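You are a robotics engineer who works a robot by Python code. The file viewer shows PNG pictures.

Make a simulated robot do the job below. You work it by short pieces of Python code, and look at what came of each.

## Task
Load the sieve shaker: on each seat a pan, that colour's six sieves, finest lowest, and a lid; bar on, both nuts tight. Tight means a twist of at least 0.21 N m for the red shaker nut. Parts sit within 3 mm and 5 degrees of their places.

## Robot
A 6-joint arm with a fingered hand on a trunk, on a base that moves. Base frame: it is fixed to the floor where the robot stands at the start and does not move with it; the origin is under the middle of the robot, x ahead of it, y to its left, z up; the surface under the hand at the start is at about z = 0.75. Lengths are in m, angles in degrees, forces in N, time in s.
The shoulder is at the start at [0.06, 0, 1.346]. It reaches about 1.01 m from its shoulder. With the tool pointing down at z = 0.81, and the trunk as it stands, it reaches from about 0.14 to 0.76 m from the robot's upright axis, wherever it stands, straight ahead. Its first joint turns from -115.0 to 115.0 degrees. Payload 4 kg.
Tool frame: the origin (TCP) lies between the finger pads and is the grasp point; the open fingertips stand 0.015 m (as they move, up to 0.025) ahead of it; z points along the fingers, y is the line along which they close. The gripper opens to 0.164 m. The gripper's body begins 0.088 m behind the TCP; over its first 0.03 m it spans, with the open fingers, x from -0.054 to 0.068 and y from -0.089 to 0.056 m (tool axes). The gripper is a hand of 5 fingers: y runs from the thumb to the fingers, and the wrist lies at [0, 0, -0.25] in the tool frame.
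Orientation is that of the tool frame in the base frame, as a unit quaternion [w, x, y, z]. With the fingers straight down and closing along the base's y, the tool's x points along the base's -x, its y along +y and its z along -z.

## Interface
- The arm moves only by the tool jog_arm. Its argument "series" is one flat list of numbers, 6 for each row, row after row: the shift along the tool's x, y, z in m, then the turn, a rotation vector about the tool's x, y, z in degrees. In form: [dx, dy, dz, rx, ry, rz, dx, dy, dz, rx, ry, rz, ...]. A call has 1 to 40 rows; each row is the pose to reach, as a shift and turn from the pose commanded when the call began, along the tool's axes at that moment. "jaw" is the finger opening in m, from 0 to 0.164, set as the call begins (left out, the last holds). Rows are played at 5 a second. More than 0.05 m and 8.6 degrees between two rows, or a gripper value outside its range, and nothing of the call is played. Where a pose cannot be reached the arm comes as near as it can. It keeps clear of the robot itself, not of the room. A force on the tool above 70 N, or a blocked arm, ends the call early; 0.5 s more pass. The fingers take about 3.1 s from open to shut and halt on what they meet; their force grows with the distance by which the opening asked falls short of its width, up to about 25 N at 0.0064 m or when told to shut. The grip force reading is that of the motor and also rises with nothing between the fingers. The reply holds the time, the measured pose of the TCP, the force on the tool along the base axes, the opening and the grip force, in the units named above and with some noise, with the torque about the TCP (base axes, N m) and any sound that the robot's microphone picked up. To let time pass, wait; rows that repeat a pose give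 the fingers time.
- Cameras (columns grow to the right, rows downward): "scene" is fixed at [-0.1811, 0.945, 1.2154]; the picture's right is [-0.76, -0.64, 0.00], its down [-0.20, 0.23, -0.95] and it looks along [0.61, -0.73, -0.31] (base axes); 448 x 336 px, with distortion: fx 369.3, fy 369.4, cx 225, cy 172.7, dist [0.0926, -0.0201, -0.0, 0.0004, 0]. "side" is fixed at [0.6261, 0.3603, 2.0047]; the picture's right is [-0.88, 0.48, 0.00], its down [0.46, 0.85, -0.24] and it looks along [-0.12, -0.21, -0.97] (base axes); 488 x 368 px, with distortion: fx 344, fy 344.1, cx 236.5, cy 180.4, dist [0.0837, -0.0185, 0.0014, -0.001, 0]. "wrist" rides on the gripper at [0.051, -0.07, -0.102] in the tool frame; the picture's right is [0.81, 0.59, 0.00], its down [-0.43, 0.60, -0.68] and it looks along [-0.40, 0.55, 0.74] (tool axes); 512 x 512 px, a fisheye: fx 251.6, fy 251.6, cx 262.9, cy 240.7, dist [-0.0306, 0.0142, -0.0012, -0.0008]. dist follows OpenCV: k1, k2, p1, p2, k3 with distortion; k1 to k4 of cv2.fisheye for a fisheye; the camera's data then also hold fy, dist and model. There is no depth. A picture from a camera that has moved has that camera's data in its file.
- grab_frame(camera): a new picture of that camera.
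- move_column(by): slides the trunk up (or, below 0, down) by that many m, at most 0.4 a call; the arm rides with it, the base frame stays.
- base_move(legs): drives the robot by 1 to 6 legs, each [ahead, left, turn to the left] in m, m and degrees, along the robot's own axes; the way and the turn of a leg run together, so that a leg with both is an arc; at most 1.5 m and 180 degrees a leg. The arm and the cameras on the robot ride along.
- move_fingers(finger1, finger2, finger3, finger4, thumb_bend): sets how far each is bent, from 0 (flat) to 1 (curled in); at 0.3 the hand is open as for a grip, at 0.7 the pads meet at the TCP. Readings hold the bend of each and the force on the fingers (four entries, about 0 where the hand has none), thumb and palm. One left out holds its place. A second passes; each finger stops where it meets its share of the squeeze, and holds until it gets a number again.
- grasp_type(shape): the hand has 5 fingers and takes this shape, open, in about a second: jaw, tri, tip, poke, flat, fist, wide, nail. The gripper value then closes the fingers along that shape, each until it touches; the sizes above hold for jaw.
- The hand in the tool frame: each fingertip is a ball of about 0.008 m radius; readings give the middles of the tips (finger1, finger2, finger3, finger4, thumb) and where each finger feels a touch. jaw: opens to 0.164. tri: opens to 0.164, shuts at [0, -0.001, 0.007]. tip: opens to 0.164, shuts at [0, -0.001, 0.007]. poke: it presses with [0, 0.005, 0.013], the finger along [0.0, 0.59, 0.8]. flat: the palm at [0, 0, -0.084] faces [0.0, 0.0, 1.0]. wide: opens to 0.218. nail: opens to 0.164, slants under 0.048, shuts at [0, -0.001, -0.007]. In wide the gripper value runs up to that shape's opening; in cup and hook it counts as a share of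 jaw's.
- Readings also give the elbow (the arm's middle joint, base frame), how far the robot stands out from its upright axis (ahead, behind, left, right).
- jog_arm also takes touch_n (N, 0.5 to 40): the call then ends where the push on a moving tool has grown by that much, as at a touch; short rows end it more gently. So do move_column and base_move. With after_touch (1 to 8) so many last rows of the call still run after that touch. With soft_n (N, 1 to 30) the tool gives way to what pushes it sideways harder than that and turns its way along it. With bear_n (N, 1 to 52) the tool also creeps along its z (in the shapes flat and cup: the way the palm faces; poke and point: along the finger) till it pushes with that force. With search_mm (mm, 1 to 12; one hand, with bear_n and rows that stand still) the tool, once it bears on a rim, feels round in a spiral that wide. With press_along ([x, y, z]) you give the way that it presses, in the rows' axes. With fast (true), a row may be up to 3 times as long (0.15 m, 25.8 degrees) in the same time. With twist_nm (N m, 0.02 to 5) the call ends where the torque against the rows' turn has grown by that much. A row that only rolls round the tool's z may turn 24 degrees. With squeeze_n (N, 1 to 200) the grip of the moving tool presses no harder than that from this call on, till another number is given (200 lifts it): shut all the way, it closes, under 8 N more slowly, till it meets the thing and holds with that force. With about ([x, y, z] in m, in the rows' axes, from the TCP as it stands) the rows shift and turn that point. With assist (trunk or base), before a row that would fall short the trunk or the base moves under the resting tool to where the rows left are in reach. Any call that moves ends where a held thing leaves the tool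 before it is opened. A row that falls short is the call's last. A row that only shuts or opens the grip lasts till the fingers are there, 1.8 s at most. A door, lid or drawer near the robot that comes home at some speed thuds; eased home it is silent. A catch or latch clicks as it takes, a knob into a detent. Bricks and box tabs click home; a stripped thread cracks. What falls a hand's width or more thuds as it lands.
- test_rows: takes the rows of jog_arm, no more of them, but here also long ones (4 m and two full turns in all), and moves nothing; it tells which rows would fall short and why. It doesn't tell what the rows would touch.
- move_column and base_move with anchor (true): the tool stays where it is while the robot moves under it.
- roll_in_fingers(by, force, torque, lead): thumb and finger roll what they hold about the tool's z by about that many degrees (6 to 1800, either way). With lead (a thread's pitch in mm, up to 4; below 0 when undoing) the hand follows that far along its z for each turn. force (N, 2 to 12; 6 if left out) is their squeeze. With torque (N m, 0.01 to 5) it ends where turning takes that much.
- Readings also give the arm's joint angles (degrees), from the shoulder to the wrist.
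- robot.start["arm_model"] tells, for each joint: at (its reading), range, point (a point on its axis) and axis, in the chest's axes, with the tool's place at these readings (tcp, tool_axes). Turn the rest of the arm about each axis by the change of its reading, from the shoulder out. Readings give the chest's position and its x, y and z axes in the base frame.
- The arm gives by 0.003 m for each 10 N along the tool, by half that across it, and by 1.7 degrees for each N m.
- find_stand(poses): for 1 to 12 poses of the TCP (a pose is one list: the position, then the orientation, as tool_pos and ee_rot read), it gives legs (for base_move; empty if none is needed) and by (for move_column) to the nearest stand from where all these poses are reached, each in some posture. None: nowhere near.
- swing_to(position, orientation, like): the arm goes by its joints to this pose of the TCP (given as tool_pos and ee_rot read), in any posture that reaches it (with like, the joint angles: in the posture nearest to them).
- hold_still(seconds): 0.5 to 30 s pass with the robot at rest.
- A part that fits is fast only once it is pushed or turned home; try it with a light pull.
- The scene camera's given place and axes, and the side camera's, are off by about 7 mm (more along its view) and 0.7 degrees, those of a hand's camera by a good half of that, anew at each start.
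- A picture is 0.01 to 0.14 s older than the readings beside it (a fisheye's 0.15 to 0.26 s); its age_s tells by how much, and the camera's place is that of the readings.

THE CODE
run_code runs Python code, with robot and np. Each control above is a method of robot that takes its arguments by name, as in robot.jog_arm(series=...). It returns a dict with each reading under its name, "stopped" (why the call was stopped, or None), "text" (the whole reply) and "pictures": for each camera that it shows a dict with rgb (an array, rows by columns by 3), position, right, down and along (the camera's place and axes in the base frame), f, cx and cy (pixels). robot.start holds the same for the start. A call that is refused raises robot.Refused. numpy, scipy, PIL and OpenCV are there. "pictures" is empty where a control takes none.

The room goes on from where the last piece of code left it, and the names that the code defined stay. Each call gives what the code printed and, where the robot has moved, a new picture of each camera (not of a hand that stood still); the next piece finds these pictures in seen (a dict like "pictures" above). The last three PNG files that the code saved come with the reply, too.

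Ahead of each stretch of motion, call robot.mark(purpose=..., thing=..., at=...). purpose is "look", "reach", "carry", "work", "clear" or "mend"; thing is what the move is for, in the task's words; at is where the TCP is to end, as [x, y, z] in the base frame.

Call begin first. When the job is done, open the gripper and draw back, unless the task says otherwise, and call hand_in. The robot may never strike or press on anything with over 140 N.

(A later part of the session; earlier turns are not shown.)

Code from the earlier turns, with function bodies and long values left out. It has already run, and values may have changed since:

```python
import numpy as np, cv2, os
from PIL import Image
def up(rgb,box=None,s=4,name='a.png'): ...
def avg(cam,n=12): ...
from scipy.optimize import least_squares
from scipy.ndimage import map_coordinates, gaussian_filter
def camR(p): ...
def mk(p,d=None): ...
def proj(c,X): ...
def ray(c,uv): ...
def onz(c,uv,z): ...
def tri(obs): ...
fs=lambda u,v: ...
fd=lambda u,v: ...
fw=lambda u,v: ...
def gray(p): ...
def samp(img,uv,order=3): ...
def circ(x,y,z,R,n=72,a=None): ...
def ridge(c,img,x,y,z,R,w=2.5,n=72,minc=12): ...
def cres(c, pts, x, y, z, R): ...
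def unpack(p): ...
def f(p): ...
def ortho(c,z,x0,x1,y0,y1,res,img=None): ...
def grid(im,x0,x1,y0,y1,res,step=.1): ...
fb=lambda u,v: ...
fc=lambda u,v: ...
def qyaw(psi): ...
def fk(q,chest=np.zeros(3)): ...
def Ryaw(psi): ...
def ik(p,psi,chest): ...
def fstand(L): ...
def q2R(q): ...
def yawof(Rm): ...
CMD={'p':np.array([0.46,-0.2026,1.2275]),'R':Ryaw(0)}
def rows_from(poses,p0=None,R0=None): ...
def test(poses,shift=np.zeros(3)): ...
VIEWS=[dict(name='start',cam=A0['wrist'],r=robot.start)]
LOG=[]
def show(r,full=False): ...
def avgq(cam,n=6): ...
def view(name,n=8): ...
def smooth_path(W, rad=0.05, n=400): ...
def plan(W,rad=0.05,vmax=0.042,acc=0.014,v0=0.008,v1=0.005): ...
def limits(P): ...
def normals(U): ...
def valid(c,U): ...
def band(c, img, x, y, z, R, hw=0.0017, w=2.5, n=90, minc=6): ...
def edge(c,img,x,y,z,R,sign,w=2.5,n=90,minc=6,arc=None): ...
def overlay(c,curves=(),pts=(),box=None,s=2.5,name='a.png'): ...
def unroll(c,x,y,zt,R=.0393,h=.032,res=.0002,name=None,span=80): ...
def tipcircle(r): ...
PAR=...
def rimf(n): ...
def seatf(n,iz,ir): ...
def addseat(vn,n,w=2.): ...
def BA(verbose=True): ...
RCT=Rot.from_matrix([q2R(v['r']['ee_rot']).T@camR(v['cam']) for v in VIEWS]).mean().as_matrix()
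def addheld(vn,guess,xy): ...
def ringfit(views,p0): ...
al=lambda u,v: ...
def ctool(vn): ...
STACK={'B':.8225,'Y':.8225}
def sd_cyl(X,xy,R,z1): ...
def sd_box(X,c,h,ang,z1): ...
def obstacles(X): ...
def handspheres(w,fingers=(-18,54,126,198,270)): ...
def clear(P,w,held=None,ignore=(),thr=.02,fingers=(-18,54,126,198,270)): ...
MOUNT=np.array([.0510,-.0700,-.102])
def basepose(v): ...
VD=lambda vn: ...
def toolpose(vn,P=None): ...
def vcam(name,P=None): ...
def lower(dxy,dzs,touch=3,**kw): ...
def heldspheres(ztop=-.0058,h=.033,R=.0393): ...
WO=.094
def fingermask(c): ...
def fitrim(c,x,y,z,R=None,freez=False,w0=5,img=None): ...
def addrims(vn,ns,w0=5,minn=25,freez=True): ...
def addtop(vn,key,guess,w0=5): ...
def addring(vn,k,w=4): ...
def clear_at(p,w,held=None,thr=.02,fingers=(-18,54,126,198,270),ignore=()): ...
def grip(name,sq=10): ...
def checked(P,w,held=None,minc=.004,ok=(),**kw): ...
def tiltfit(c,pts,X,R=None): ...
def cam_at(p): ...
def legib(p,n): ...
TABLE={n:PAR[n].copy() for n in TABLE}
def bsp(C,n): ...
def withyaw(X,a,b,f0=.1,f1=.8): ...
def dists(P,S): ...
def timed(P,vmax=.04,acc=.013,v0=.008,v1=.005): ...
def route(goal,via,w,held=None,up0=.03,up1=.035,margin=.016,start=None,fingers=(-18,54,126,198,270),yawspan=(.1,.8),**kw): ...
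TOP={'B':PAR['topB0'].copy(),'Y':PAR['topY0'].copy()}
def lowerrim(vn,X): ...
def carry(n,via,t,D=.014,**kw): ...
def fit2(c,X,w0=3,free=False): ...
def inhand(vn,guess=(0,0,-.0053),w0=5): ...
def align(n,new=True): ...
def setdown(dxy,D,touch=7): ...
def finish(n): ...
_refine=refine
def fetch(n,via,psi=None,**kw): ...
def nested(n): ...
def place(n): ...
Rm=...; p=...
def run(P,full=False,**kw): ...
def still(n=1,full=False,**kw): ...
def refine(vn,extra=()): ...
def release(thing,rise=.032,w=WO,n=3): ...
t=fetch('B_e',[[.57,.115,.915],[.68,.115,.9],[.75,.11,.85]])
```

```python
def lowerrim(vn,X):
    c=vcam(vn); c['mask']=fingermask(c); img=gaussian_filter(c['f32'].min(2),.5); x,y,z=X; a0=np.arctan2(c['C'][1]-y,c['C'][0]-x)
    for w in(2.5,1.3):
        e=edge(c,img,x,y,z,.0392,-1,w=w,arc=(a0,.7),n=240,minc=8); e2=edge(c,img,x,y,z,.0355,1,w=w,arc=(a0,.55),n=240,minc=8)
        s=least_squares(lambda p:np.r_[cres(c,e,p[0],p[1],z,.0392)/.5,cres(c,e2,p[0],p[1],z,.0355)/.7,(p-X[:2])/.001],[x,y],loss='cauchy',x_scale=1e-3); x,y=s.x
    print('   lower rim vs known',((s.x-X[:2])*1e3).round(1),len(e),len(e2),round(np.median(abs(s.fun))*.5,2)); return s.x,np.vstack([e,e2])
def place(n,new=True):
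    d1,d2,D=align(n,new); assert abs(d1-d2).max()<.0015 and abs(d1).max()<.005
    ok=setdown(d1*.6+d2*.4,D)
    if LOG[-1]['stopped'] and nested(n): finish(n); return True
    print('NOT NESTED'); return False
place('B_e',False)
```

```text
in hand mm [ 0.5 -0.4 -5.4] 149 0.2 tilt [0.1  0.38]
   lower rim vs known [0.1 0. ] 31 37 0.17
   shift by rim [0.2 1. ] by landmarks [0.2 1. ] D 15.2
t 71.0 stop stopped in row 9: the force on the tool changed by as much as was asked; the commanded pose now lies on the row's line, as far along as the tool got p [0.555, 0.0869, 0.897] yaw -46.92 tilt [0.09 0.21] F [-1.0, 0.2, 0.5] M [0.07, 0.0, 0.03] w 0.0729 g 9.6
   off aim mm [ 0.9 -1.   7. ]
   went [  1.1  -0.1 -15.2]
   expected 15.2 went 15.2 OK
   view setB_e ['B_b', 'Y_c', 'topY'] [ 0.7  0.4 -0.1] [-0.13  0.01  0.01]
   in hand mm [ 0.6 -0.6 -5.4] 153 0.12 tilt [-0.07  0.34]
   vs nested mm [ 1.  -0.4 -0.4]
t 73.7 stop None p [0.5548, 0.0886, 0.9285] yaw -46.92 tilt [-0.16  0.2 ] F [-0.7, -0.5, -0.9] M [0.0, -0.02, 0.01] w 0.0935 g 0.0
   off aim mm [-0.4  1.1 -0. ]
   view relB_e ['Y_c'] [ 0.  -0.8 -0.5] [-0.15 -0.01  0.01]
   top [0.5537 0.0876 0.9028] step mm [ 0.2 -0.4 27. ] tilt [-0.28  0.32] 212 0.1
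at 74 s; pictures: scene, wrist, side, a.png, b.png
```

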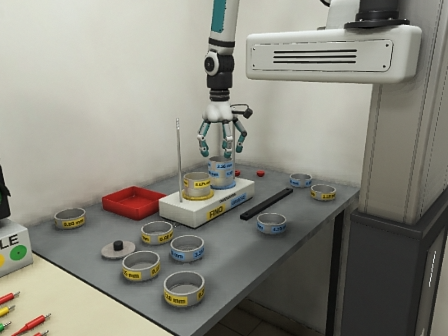

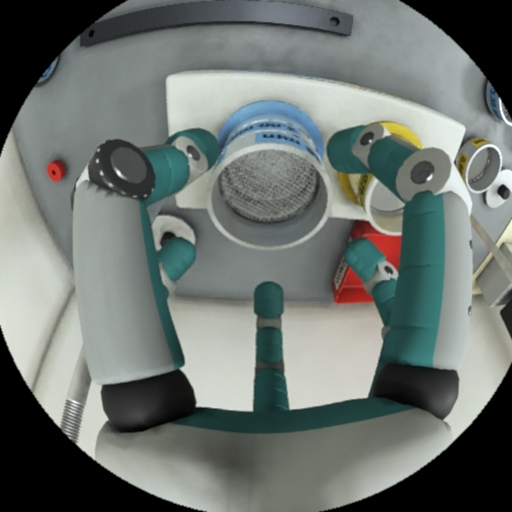

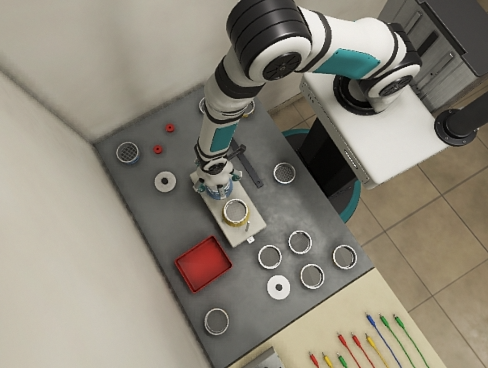

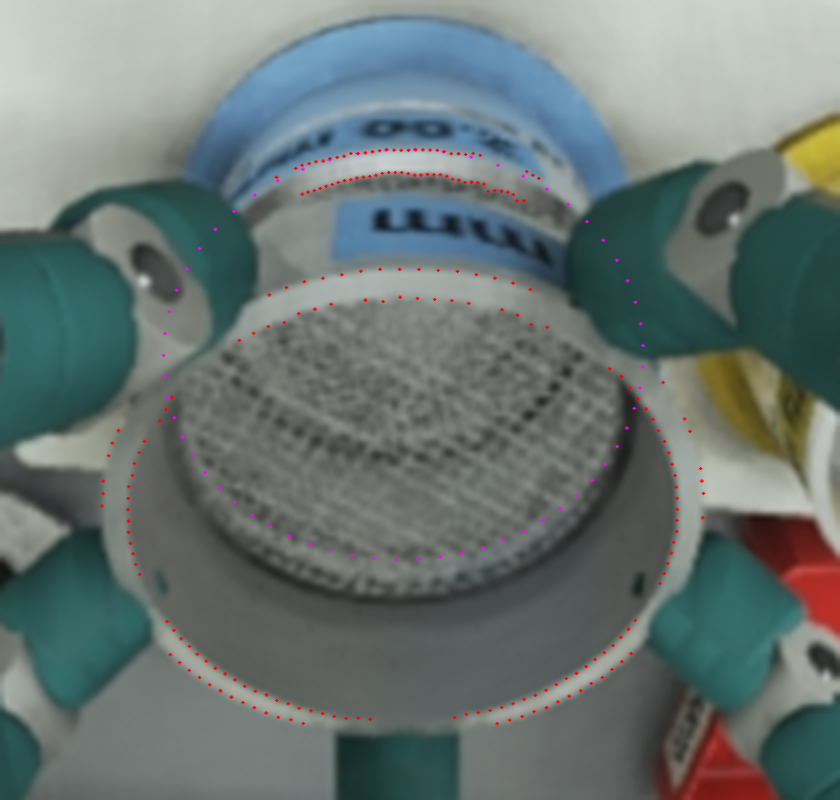

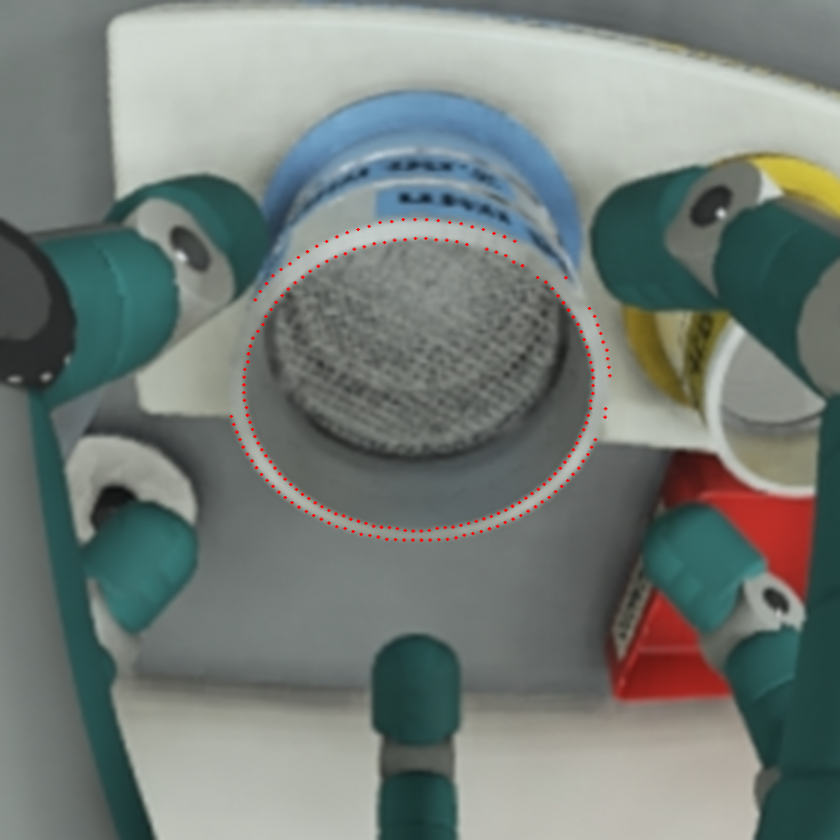

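```python
t=fetch('Y_e',[[.52,.125,.94],[.43,.25,.91],[.42,.42,.86]],psi=-43)
print(clear_at([*CMD['p'],-43],WO))
```

```text
route 0.51 m [[0.533, 0.119, 0.946], [0.406, 0.257, 0.922], [0.441, 0.42, 0.847]]
rows 16 J4 100..137 J6 -2..11 J7 -49..8 err 0.0003 {'hand:rodB': (9.0, 0.0), 'hand:rodY': (15.3, 6.3), 'hand:stackB': (14.0, 0.0), 'hand:Y_e': (5.9, 14.9), 'hand:table': (12.0, 16.0)}
t 77.4 stop None p [0.4193, 0.5066, 0.7847] yaw -43.18 tilt [-0.28  0.23] F [0.7, 0.2, 1.1] M [0.02, 0.0, -0.01] w 0.0936 g 0.0
   off aim mm [-1.4 -1.5 -0.3]
t 78.5 stop None p [0.4195, 0.5067, 0.7847] yaw -43.18 tilt [-0.28  0.23] F [-0.7, 0.2, -0.1] M [-0.04, 0.01, 0.01] w 0.0713 g 9.8
   tips [-0.1 -0.1 44. ] [8.2, 7.8, 8.6, 7.9, 7.6, 0.0]
   in hand mm [ 0.4  0.3 -5.7] 164 0.1 tilt [-0.2   0.25]
   view gripY_e ['B_f'] [-0.5 -0.4 -0.4] [ 0.03  0.01 -0.02]
{'hand:table': 11.3}
at 79 s; pictures: scene, wrist, side, c.png
```

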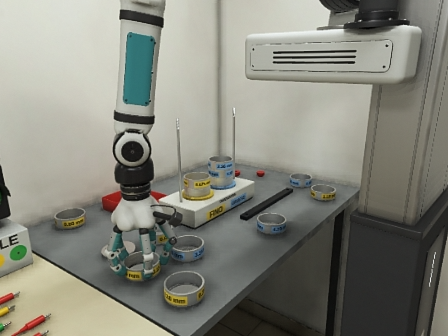

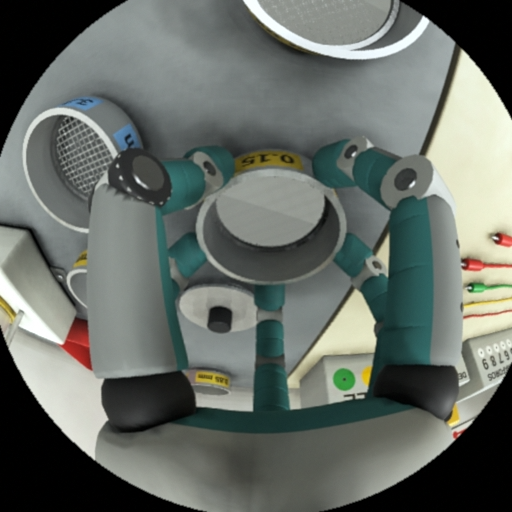

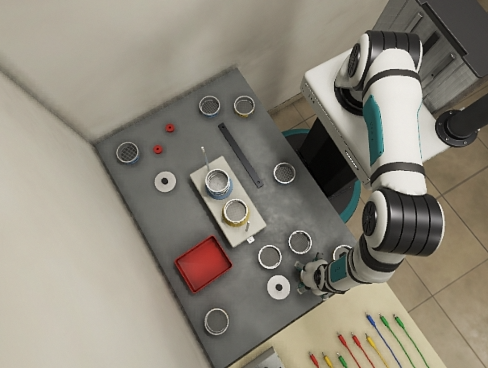

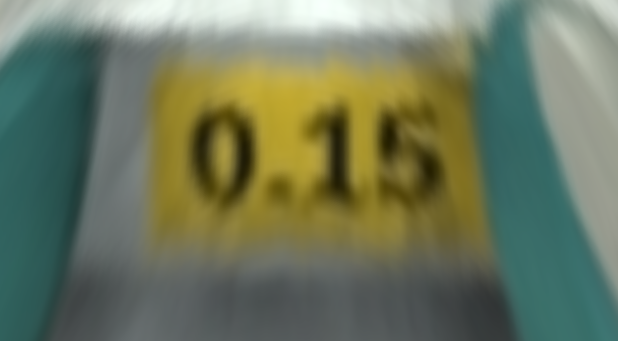

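```python
carry('Y_e',[[.42,.42,.87],[.43,.25,.93],[.51,.17,.95]],t)
place('Y_e')
```

```text
route 0.52 m [[0.428, 0.409, 0.859], [0.414, 0.226, 0.944], [0.565, 0.145, 0.943]]
rows 18 J4 102..139 J6 -2..13 J7 -31..8 err 0.0003 {'hand:rodY': (9.7, 18.0), 'hand:table': (11.3, 0.0), 'held:stackB': (15.9, 13.0), 'held:stackY': (7.5, 18.0), 'held:table': (-0.0, 0.0)}
t 82.6 stop None p [0.5473, 0.2036, 0.9117] yaw -54.77 tilt [-0.1   0.05] F [-0.8, -0.6, -0.5] M [-0.01, 0.03, 0.02] w 0.0713 g 10.2
   off aim mm [0.1 2.9 0.7]
   view hovY_e ['B_b', 'Y_c', 'topB'] [-0.1 -2.5  0.4] [0.06 0.04 0.11]
   in hand mm [ 0.4  0.4 -6.3] 151 0.19 tilt [ 0.35 -0.09]
   lower rim vs known [-0.5 -1.2] 36 31 0.17
   shift by rim [-0.7 -1.2] by landmarks [-0.2 -0. ] D 15.6
t 84.8 stop stopped in row 9: the force on the tool changed by as much as was asked; the commanded pose now lies on the row's line, as far along as the tool got p [0.5471, 0.2012, 0.8962] yaw -54.77 tilt [-0.1   0.05] F [0.7, 0.2, 0.1] M [-0.02, 0.03, 0.02] w 0.0714 g 9.8
   off aim mm [0.3 1.3 6.7]
   went [ -0.2   0.5 -15.9]
   expected 15.6 went 15.9 OK
   view setY_e ['B_b', 'Y_c', 'topB'] [ 0.4 -1.2  0.5] [0.05 0.03 0.09]
   in hand mm [ 0.3  0.6 -6.2] 150 0.19 tilt [0.15 0.19]
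   vs nested mm [ 0.3 -0.6 -0.2]
t 87.8 stop None p [0.5466, 0.2007, 0.9278] yaw -54.92 tilt [-0.1   0.05] F [0.4, -0.2, 0.1] M [0.01, 0.02, -0.01] w 0.0937 g 0.0
   off aim mm [-0.6  0.7 -0.5]
   view relY_e ['Y_c'] [0.5 0.  0. ] [ 0.   -0.02 -0.03]
   top [0.5471 0.2014 0.9019] step mm [-0.1  0.2 25.6] tilt [ 0.1  -0.04] 210 0.1
at 88 s; pictures: scene, wrist, side, a.png, b.png
```

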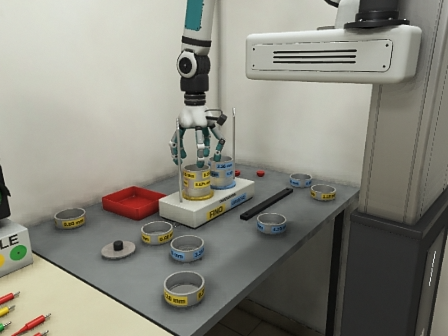

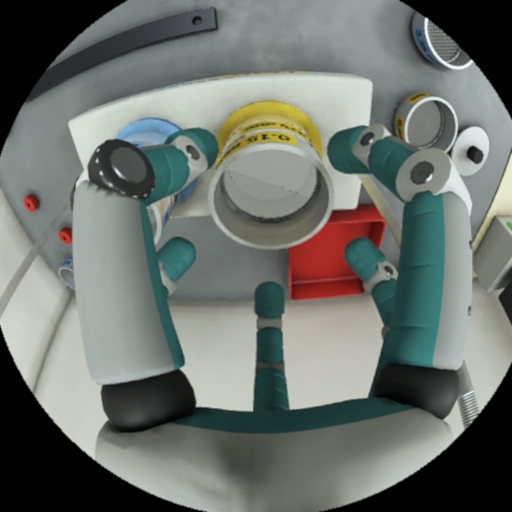

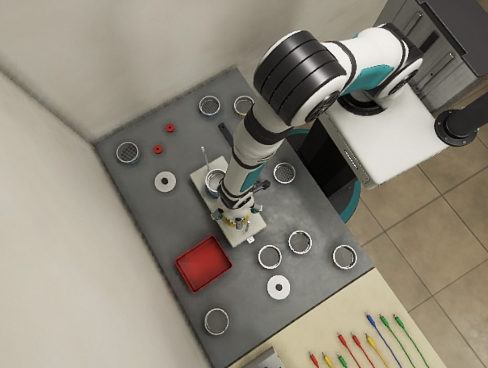

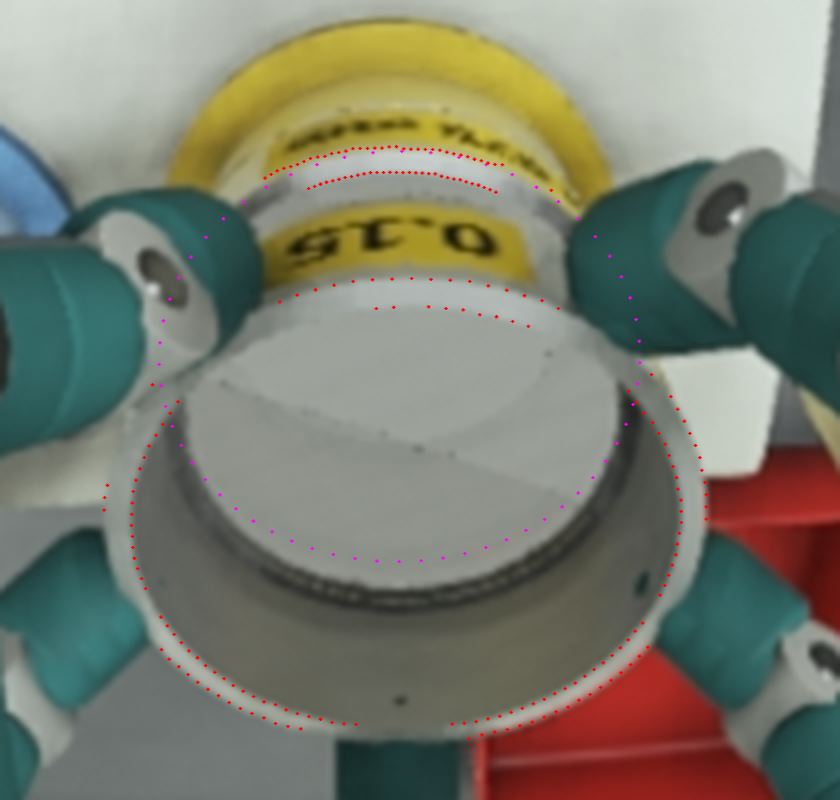

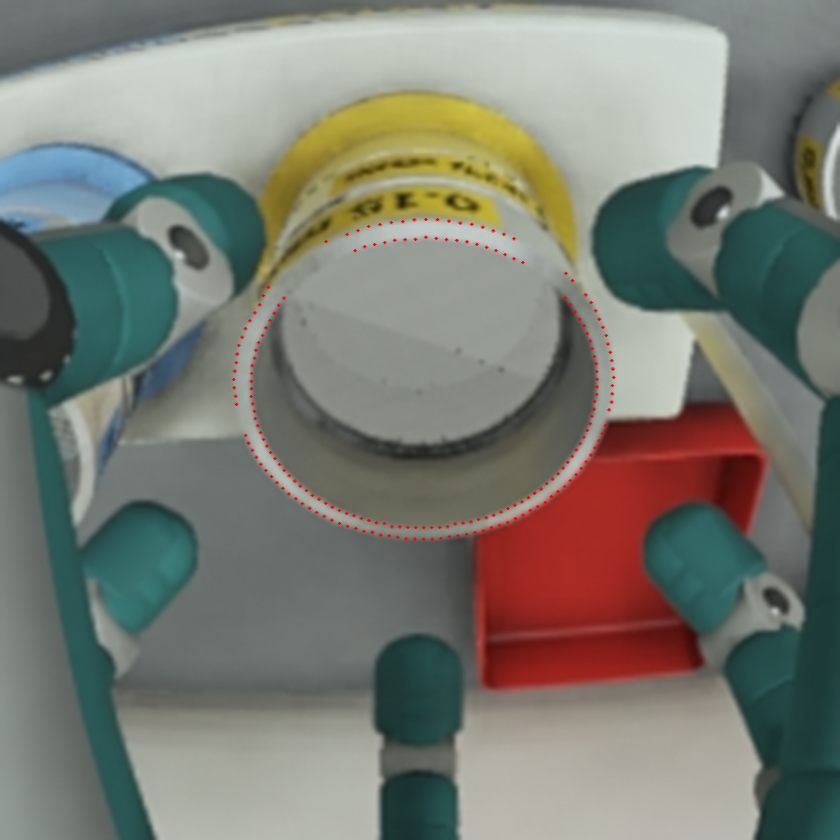

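```python
PITCH=.0263
t=fetch('Y_d',[[.52,.17,.94],[.42,.26,.91],[.33,.44,.86]],psi=-43)
carry('Y_d',[[.33,.43,.87],[.42,.25,.95],[.52,.17,.97]],t)
place('Y_d')
```

```text
route 0.53 m [[0.537, 0.163, 0.948], [0.468, 0.162, 0.93], [0.354, 0.451, 0.931]]
rows 17 J4 110..139 J6 -0..11 J7 -29..24 err 0.0003 {'hand:rodY': (9.5, 0.4), 'hand:stackY': (14.8, 0.4), 'hand:Y_d': (6.1, 15.9), 'hand:table': (12.0, 17.0)}
t 91.8 stop None p [0.2897, 0.5064, 0.7839] yaw -43.18 tilt [-0.26 -0.02] F [0.8, -0.7, -0.5] M [0.04, 0.02, -0.04] w 0.0937 g 0.0
   off aim mm [-0.1 -0.3 -1.1]
t 92.9 stop None p [0.2896, 0.507, 0.7839] yaw -43.18 tilt [-0.26 -0.02] F [-1.1, 0.2, -0.9] M [0.0, 0.01, -0.03] w 0.0702 g 10.0
   tips [-0.5 -0.3 43.9] [7.0, 7.1, 7.2, 7.2, 8.0, 0.0]
   in hand mm [ 0.  -0.1 -5.2] 162 0.19 tilt [-0.11  0.31]
   view gripY_d [] [0. 0. 0.] [0. 0. 0.]
route 0.56 m [[0.337, 0.421, 0.862], [0.407, 0.234, 0.946], [0.554, 0.147, 0.948]]
rows 19 J4 112..142 J6 -5..15 J7 -30..24 err 0.0003 {'hand:rodY': (9.0, 19.0), 'hand:table': (10.6, 0.0), 'held:stackY': (7.3, 19.0), 'held:table': (-1.2, 0.0)}
t 97.2 stop None p [0.5481, 0.2002, 0.9363] yaw -54.67 tilt [-0.15 -0.05] F [0.0, 0.4, -0.5] M [0.03, -0.01, 0.01] w 0.0717 g 9.8
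   off aim mm [ 0.9 -1.3 -0.7]
   view hovY_d ['B_b', 'Y_c'] [-0.3  0.6  2.5] [-0.01 -0.01  0.03]
   in hand mm [ 0.   0.  -6.1] 155 0.12 tilt [0.24 0.23]
   lower rim vs known [ 0.4 -0.2] 35 31 0.09
   shift by rim [-0.3  0.3] by landmarks [-0.7  0.5] D 17.5
t 99.3 stop stopped in row 8: the force on the tool changed by as much as was asked; the commanded pose now lies on the row's line, as far along as the tool got p [0.549, 0.2017, 0.9211] yaw -54.67 tilt [-0.11 -0.2 ] F [-0.3, -0.1, 0.7] M [-0.04, 0.01, 0.0] w 0.0708 g 9.6
   off aim mm [1.7 0.5 6. ]
   went [  1.2   0.8 -18.4]
   expected 17.5 went 18.4 OK
   view setY_d ['B_b', 'Y_c', 'topB'] [-0.9 -0.8  0.8] [ 0.02 -0.    0.  ]
   in hand mm [-0.6 -0.1 -6.8] 142 0.12 tilt [0.1 0.2]
   vs nested mm [ 1.2 -1.2  0.2]
t 102.0 stop None p [0.5471, 0.2006, 0.9531] yaw -54.67 tilt [-0.05 -0.1 ] F [-0.1, -0.2, -0.2] M [0.0, -0.05, 0.0] w 0.0931 g 0.0
   off aim mm [-0.9 -0.2 -0.5]
   view relY_d ['B_f', 'Y_c'] [ 0.1 -0.1 -0.5] [-0.08 -0.02  0.01]
   top [0.5484 0.1999 0.9298] step mm [ 1.3 -1.5 27.9] tilt [-0.09  0.03] 214 0.1
at 102 s; pictures: scene, wrist, side, c.png, a.png, b.png
```

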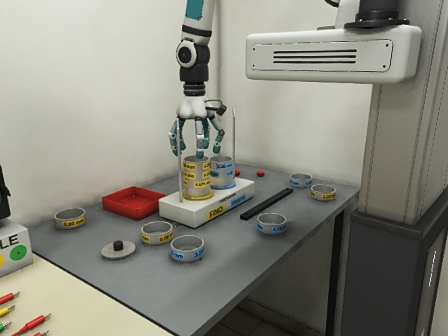

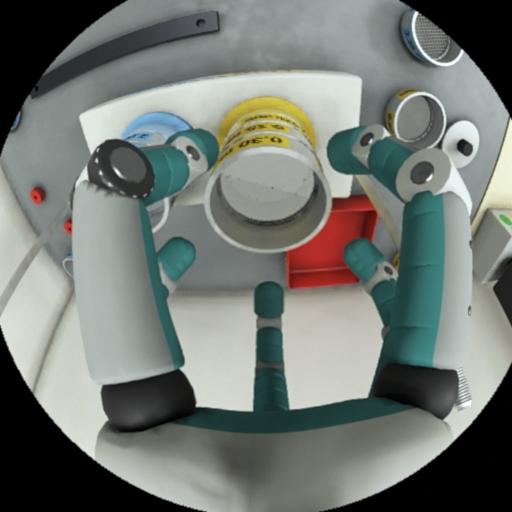

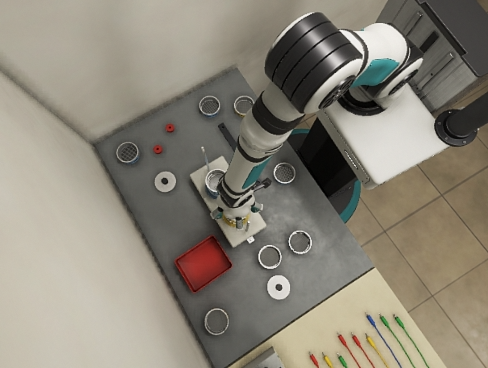

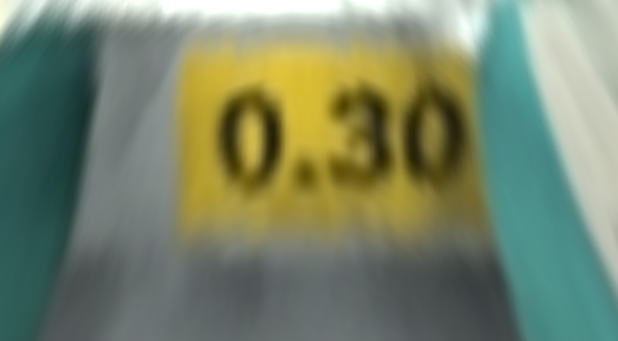

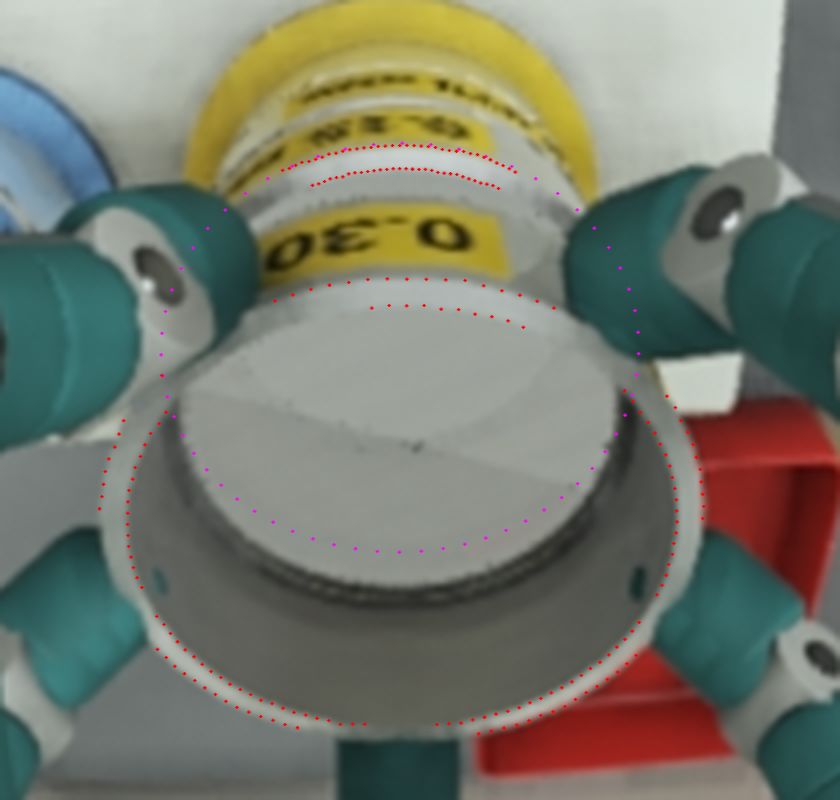

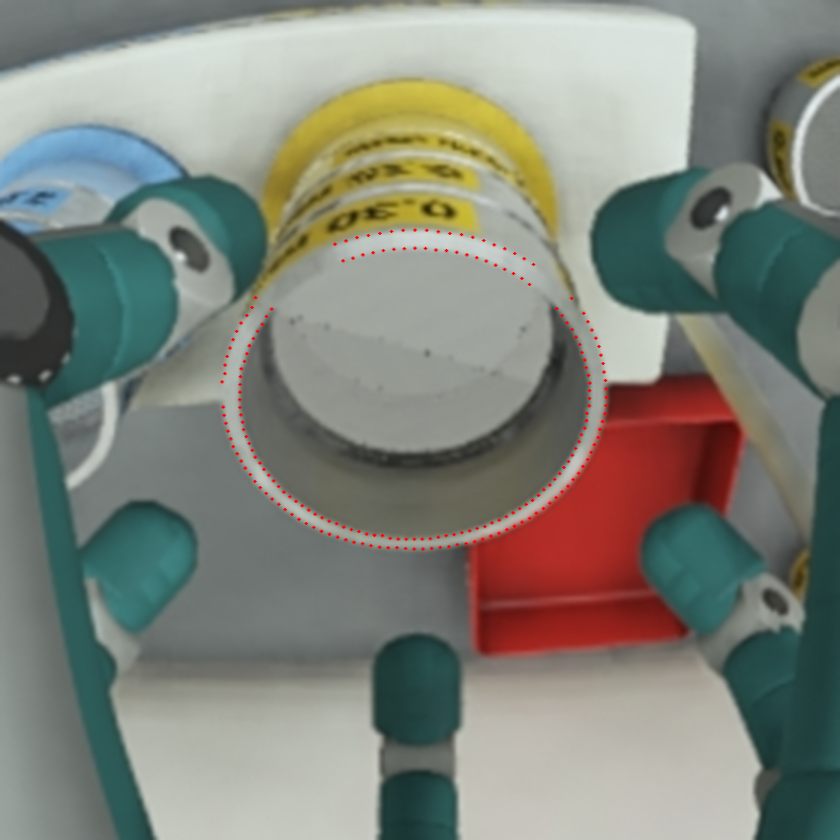

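```python
PITCH=.0264
def _refine(vn,extra=()):
    c=vcam(vn); img=gaussian_filter(gray(c),.5); c['mask']=fingermask(c); L=[]; RG=[]
    for n,X in [(n,np.r_[PAR[n],PAR['zt'][0]]) for n in TABLE]+list(extra):
        U=proj(c,circ(*X,.0373,24))
        if valid(c,U).sum()<8 or ((X-c['C'])@c['R'][:,2])<0: continue
        o=fitrim(c,*X,w0=3.5,img=img,freez=True)
        if o is not None and len(o[1])>=32 and o[2]<.14 and abs(o[0]-X).max()<.006: L.append((n,X,o[1]))
    F=c['f32']
    for k in'BY':
        x,y=PAR['Seat'+k]; a0=np.arctan2(c['C'][1]-y,c['C'][0]-x); ch=gaussian_filter(F[...,2] if k=='Y' else F[...,0],.5)
        e=edge(c,ch,x,y,PAR['zs'][1],.048,1,w=3,arc=(a0,1.0),minc=20,n=120)
        if len(e):
            Q=onz(c,e,PAR['zs'][1]); an=np.arctan2(Q[:,1]-y,Q[:,0]-x); col=np.stack([samp(F[...,j],proj(c,circ(x,y,PAR['zs'][0],.044,a=an)),1) for j in range(3)],1)
            out=samp(F.min(2),proj(c,circ(x,y,PAR['zs'][1],.053,a=an)),1)
            e=e[((col[:,0]-col[:,2]>60) if k=='Y' else (col[:,2]-col[:,0]>35))&(out>130)]
        if len(e)>8: RG.append((k,e))
    def f(d):
        P=dict(PAR); P['v_'+vn]=d; cc=vcam(vn,P)
        return np.concatenate([cres(cc,pts,*X,PAR['R'][0])/.9 for n,X,pts in L]+[cres(cc,e,*PAR['Seat'+k],PAR['zs'][1],RING)/.9 for k,e in RG]+[d[:3]/.0008,d[3:]/np.radians(.1)])
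    s=least_squares(f,np.zeros(6),loss='soft_l1',x_scale=1e-3); PAR['v_'+vn]=s.x
    print('   view',vn,[l[0] for l in L],[(k,len(e)) for k,e in RG],(s.x[:3]*1e3).round(1),np.degrees(s.x[3:]).round(2)); _refine.RG=RG; return L
RING=.048
# calibrate the apparent ring radius on well-anchored views
for vn in['relPanB','relPanY','hoverSeatB','setPanB','hoverSeatY','setPanY']:
    keep=PAR['v_'+vn].copy(); _refine(vn); PAR['v_'+vn]=keep; c=vcam(vn)
    for k,e in _refine.RG: print(vn,k,np.median(np.linalg.norm(onz(c,e,PAR['zs'][1])[:,:2]-PAR['Seat'+k],axis=1)).round(5))
```

```text
view relPanB ['B_b', 'Y_c'] [('B', 26), ('Y', 14)] [-0.4 -0.5 -0.2] [-0.05 -0.03  0.11]
relPanB B 0.04793
relPanB Y 0.04758
   view relPanY ['B_b', 'Y_c'] [('Y', 27)] [-0.6 -0.1 -0.8] [ 0.    0.03 -0.01]
relPanY Y 0.048
   view hoverSeatB ['B_b', 'Y_c'] [('B', 25), ('Y', 10)] [ 0.7  0.9 -0.3] [0.02 0.01 0.06]
hoverSeatB B 0.04806
hoverSeatB Y 0.04777
   view setPanB ['B_b', 'Y_c'] [('B', 20)] [-0.1 -0.1  0.1] [-0.06 -0.04  0.07]
setPanB B 0.04783
   view hoverSeatY ['B_b', 'Y_c'] [('Y', 24)] [-0.2 -0.4  0.7] [-0.07 -0.03  0.03]
hoverSeatY Y 0.04797
   view setPanY ['B_b', 'Y_c'] [('B', 9), ('Y', 21)] [ 0.2 -0.  -0.1] [-0.06 -0.05  0.06]
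setPanY B 0.04778
setPanY Y 0.04794
at 102 s; pictures: none, as the robot has not moved
```

```python
RING=.0479
TOP['Y'][2]=.929; STACK['Y']=.929
t=fetch('B_f',[[.52,.17,.965],[.44,.24,.92],[.40,.34,.86]],psi=-47)
carry('B_f',[[.41,.32,.88],[.44,.17,.96],[.53,.12,.985]],t)
place('B_f')
```

```text
route 0.41 m [[0.529, 0.142, 0.981], [0.418, 0.238, 0.954], [0.428, 0.324, 0.933]]
rows 14 J4 117..141 J6 -5..13 J7 -29..4 err 0.0003 {'hand:rodY': (9.8, 0.0), 'hand:stackY': (13.3, 0.6), 'hand:B_f': (6.2, 12.9), 'hand:Y_c': (9.3, 14.0), 'hand:table': (12.0, 14.0)}
t 105.2 stop None p [0.3968, 0.392, 0.7865] yaw -47.03 tilt [-0.05 -0.11] F [-0.1, 0.2, 0.5] M [0.03, -0.02, 0.03] w 0.0932 g 0.1
   off aim mm [-0.8 -0.6  1.5]
t 106.3 stop None p [0.3968, 0.3918, 0.7867] yaw -47.03 tilt [-0.05 -0.11] F [0.9, -0.1, -0.4] M [0.0, 0.02, 0.0] w 0.0721 g 10.5
   tips [-1.   0.5 43.9] [7.5, 7.5, 7.5, 8.4, 7.2, 0.1]
   in hand mm [-0.5  0.6 -4.7] 180 0.1 tilt [-0.25  0.19]
   view gripB_f ['Y_c'] [('B', 16), ('Y', 23)] [ 0.2  0.8 -0.2] [ 0.06 -0.    0.01]
route 0.49 m [[0.352, 0.324, 0.859], [0.457, 0.115, 0.971], [0.558, 0.127, 0.973]]
rows 17 J4 119..143 J6 -11..16 J7 -51..4 err 0.0003 {'hand:rodB': (8.4, 17.0), 'hand:table': (12.0, 0.0), 'held:stackB': (7.4, 17.0), 'held:stackY': (14.9, 11.5), 'held:table': (-0.3, 0.0)}
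t 110.4 stop None p [0.5546, 0.0874, 0.9379] yaw -47.03 tilt [-0.05 -0.11] F [-0.3, 0.9, -0.1] M [0.0, 0.0, 0.01] w 0.0724 g 10.0
   off aim mm [ 1.7 -0.1 -0.6]
   view hovB_f ['Y_c', 'topY'] [('B', 31), ('Y', 23)] [-0.4  0.2  0.1] [ 0.04 -0.02  0.05]
   in hand mm [-0.3  0.2 -5.6] 156 0.19 tilt [0.4  0.27]
   lower rim vs known [0.1 0.7] 35 31 0.23
   shift by rim [0.2 1.2] by landmarks [0.1 0.5] D 14.6
t 112.8 stop stopped in row 10: the force on the tool changed by as much as was asked; the commanded pose now lies on the row's line, as far along as the tool got p [0.5559, 0.0884, 0.9227] yaw -47.03 tilt [-0.15 -0.06] F [0.3, 0.0, 0.4] M [-0.03, 0.04, -0.01] w 0.0724 g 10.5
   off aim mm [2.5 0.3 6.1]
   went [  2.7   1.3 -15.6]
   expected 14.6 went 15.6 OK
   view setB_f ['B_b', 'Y_c', 'topY'] [('B', 36), ('Y', 19)] [-0.6 -0.2  0.1] [-0.    0.04  0.02]
   in hand mm [-0.1  0.4 -5.5] 153 0.19 tilt [-0.14  0.35]
   vs nested mm [ 1.4  1.5 -1. ]
t 115.6 stop None p [0.5537, 0.0887, 0.9543] yaw -47.03 tilt [-0.05 -0.11] F [0.1, -0.1, -0.3] M [0.01, -0.02, -0.02] w 0.0936 g 0.1
   off aim mm [-1.  -0.2 -0.4]
   view relB_f ['Y_c'] [('B', 29), ('Y', 18)] [-0.3  0.7 -0.2] [0.02 0.01 0.05]
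   top [0.554  0.0888 0.9282] step mm [ 0.4  1.3 25.4] tilt [-0.12  0.18] 224 0.1
at 116 s; pictures: scene, wrist, side, c.png, a.png, b.png
```

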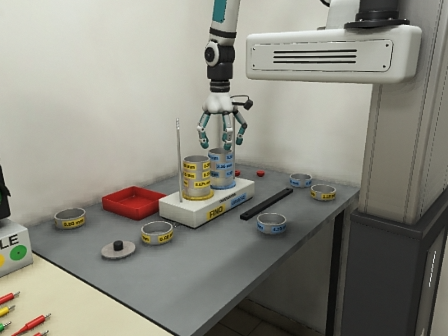

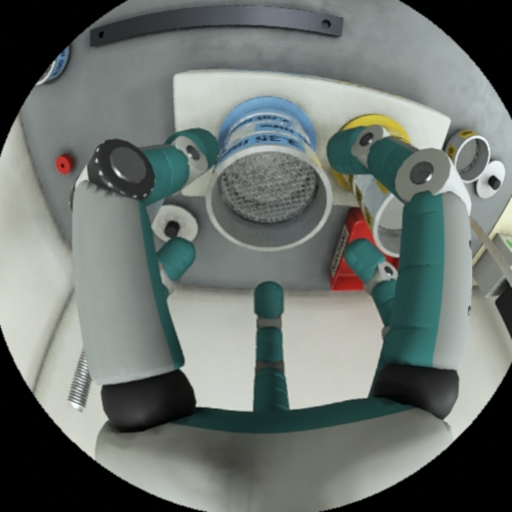

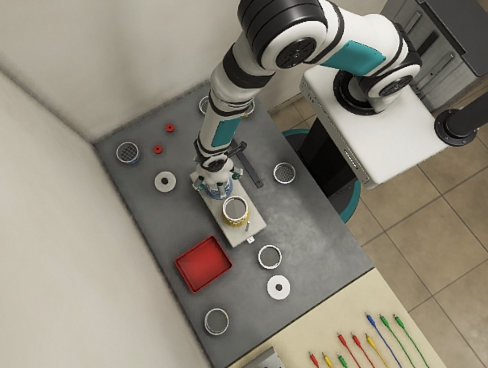

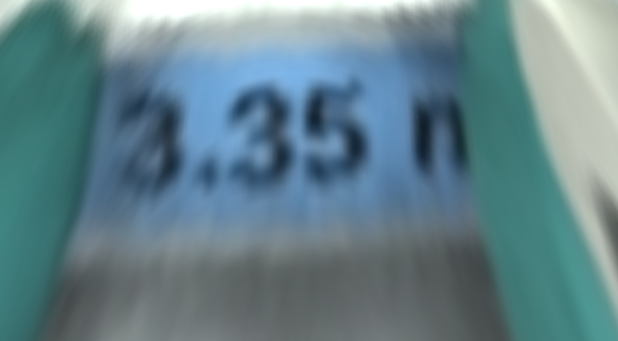

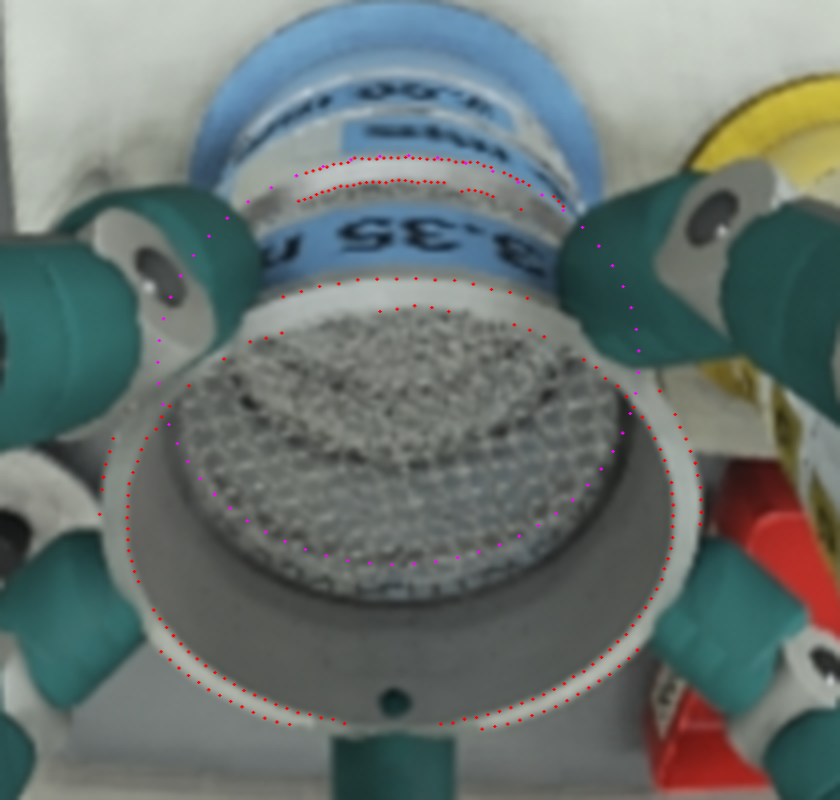

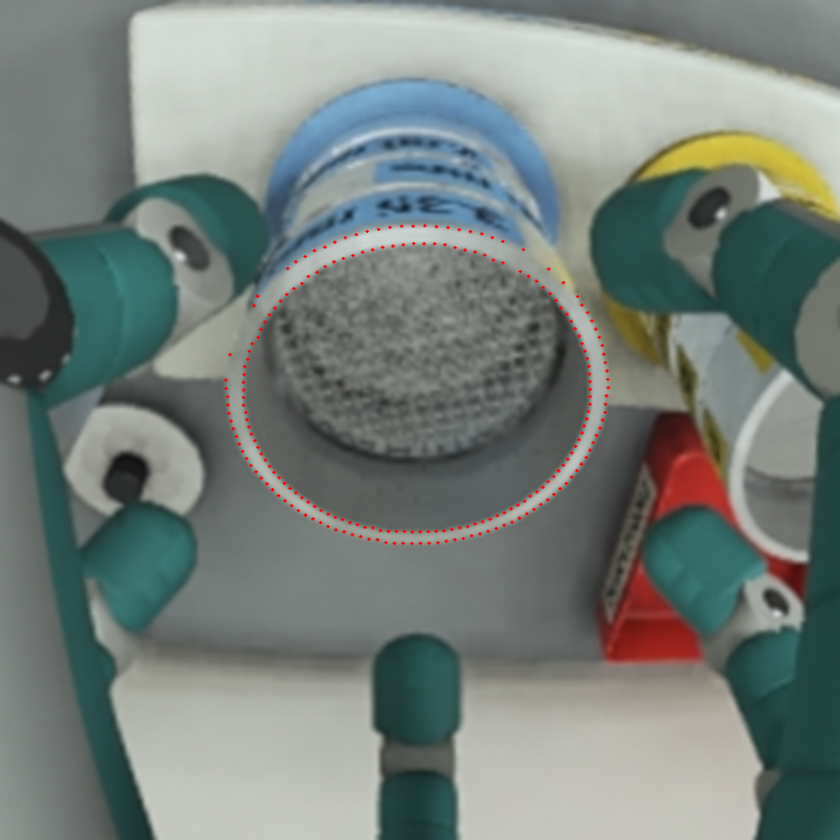

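```python
PITCH=.0263
P=route([*PAR['B_c'],.785,-47],[[.52,.12,.96],[.43,.14,.89],[.35,.15,.83]],WO,up0=0,up1=.025,margin=.014); checked(P,WO); print(P)
print(robot.test_rows(series=rows_from([(p[:3],float(p[3])) for p in P]))['text'])
def meshpitch(vn,n):
    c=vcam(vn); x,y=PAR[n]; im=ortho(c,.7605,x-.03,x+.03,y-.03,y+.03,.0002,gray(c)); return im
Image.fromarray(np.hstack([meshpitch(*a) for a in[('passYc','B_f'),('passFront','B_c'),('hoverPanR','B_a')]]).clip(0,255).astype(np.uint8)).save('a.png')
```

```text
route 0.34 m [[0.509, 0.157, 0.975], [0.432, 0.128, 0.935], [0.36, 0.137, 0.859]]
rows 12 J4 127..145 J6 -34..13 J7 -49..-38 err 0.0001 {'hand:rodB': (9.6, 0.8), 'hand:stackB': (13.2, 3.8), 'hand:stackY': (13.8, 1.1), 'hand:B_c': (5.6, 10.7), 'hand:table': (12.0, 12.0)}
[[  0.547    0.0991   0.9574 -47.    ]
 [  0.5316   0.117    0.9615 -47.    ]
 [  0.5065   0.1353   0.9622 -47.    ]
 [  0.4797   0.142    0.9553 -47.    ]
 [  0.4488   0.1386   0.9386 -47.    ]
 [  0.4195   0.1342   0.9166 -47.    ]
 [  0.3921   0.1342   0.8918 -47.    ]
 [  0.3662   0.138    0.8658 -47.    ]
 [  0.341    0.1447   0.8396 -47.    ]
 [  0.3228   0.1512   0.8155 -47.    ]
 [  0.3181   0.153    0.7952 -47.    ]
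 [  0.3179   0.1531   0.785  -47.    ]]
every row is in reach
fingertips at the last pose, as now bent (base frame): [[0.269, 0.179, 0.778], [0.327, 0.206, 0.778], [0.371, 0.16, 0.777], [0.34, 0.103, 0.777], [0.277, 0.115, 0.778]]
Traceback (most recent call last):
  File "code47", line 7, in <module>
    Image.fromarray(np.hstack([meshpitch(*a) for a in[('passYc','B_f'),('passFront','B_c'),('hoverPanR','B_a')]]).clip(0,255).astype(np.uint8)).save('a.png')
                    ~~~~~~~~~^^^^^^^^^^^^^^^^^^^^^^^^^^^^^^^^^^^^^^^^^^^^^^^^^^^^^^^^^^^^^^^^^^^^^^^^^^^^^^^^^^^^
ValueError: all the input array dimensions except for the concatenation axis must match exactly, but along dimension 0, the array at index 0 has size 300 and the array at index 2 has size 301
at 116 s; pictures: scene, wrist, side
```

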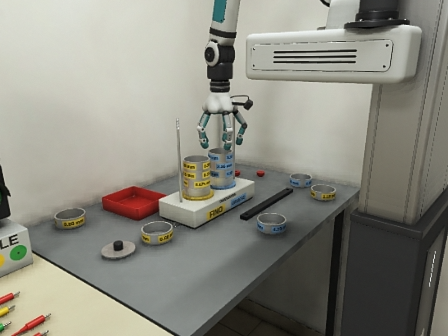

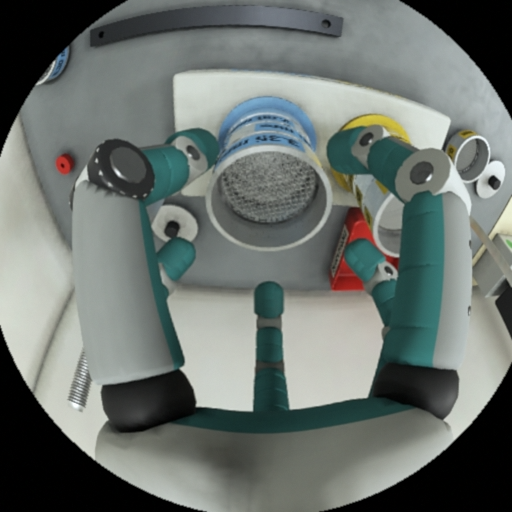

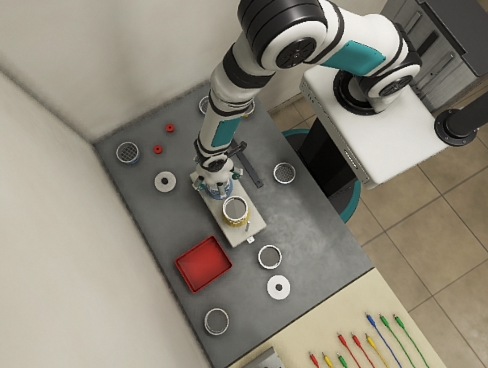

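```python
_checked=checked
def checked(P,w,held=None,**kw):
    _checked(P,w,held,**kw)
    tx=robot.test_rows(series=rows_from([(p[:3],float(p[3])) for p in P]))['text']; assert tx.startswith('every row is in reach'),tx
    return P
t=fetch('B_c',[[.52,.12,.96],[.43,.14,.89],[.35,.15,.83]],up1=.025,margin=.014)
carry('B_c',[[.37,.14,.86],[.44,.125,.96],[.53,.12,1.0]],t,up0=.022,margin=.014)
place('B_c')
```

```text
route 0.34 m [[0.509, 0.157, 0.975], [0.432, 0.128, 0.935], [0.36, 0.137, 0.859]]
rows 12 J4 127..145 J6 -34..13 J7 -49..-38 err 0.0001 {'hand:rodB': (9.6, 0.8), 'hand:stackB': (13.2, 3.8), 'hand:stackY': (13.8, 1.1), 'hand:B_c': (5.6, 10.7), 'hand:table': (12.0, 12.0)}
t 118.3 stop None p [0.3162, 0.1529, 0.7849] yaw -47.03 tilt [-0.05 -0.11] F [-0.4, -0.2, 0.3] M [-0.04, 0.01, 0.01] w 0.0937 g 0.1
   off aim mm [-1.7 -0.2 -0.1]
t 119.6 stop None p [0.3164, 0.153, 0.7849] yaw -47.03 tilt [-0.05 -0.11] F [0.3, -1.2, -0.6] M [0.02, 0.0, 0.02] w 0.072 g 10.3
   tips [-0.3  0.5 44. ] [8.2, 9.0, 9.5, 9.7, 9.3, 0.0]
   in hand mm [ 0.1  0.3 -5.4] 172 0.19 tilt [-0.35  0.04]
   view gripB_c [] [('B', 20), ('Y', 19)] [-0.   0.1 -0.4] [0.01 0.02 0.  ]
route 0.39 m [[0.374, 0.141, 0.857], [0.441, 0.125, 0.967], [0.565, 0.111, 0.988]]
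rows 14 J4 126..144 J6 -34..19 J7 -50..-38 err 0.0001 {'hand:rodB': (9.6, 14.0), 'hand:table': (11.6, 0.0), 'held:stackB': (7.3, 14.0), 'held:table': (-0.1, 0.0)}
t 122.8 stop None p [0.5556, 0.0878, 0.9622] yaw -47.03 tilt [0. 0.] F [-0.5, 0.5, -1.2] M [0.03, 0.03, 0.0] w 0.072 g 9.8
   off aim mm [ 1.7 -0.7 -1. ]
   view hovB_c ['Y_c', 'topY'] [('B', 33), ('Y', 27)] [-0.   0.3  1.1] [0.06 0.03 0.05]
   in hand mm [-0.3  0.7 -5.2] 160 0.18 tilt [-0.05  0.46]
   lower rim vs known [-0. -0.] 35 40 0.16
   shift by rim [-1.6  0.4] by landmarks [-1.6  0.4] D 14.3
t 125.2 stop stopped in row 9: the force on the tool changed by as much as was asked; the commanded pose now lies on the row's line, as far along as the tool got p [0.5549, 0.0892, 0.9488] yaw -47.03 tilt [-0.15 -0.06] F [0.4, 0.1, 1.0] M [0.0, 0.03, -0.03] w 0.0731 g 9.6
   off aim mm [1.6 0.7 6.5]
   went [ -0.    1.1 -14.8]
   expected 14.3 went 14.8 OK
   view setB_c ['Y_c', 'topY'] [('B', 29), ('Y', 26)] [ 0.2 -0.7 -0.1] [ 0.03 -0.03  0.03]
   in hand mm [-0.2  0.3 -5.6] 163 0.19 tilt [-0.13  0.26]
   vs nested mm [ 1.3 -0.2  0. ]
t 127.9 stop None p [0.5539, 0.0883, 0.9801] yaw -47.03 tilt [-0.05 -0.11] F [0.3, 0.4, 1.1] M [-0.01, 0.01, -0.01] w 0.0936 g 0.2
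   off aim mm [-1.1 -0.3 -0.9]
   view relB_c ['Y_c'] [('B', 37), ('Y', 25)] [ 0.   0.4 -1.1] [-0.04 -0.01  0.09]
   top [0.5556 0.0888 0.9546] step mm [ 1.6 -0.  26.3] tilt [-0.16  0.24] 226 0.1
at 128 s; pictures: scene, wrist, side, c.png, a.png, b.png
```

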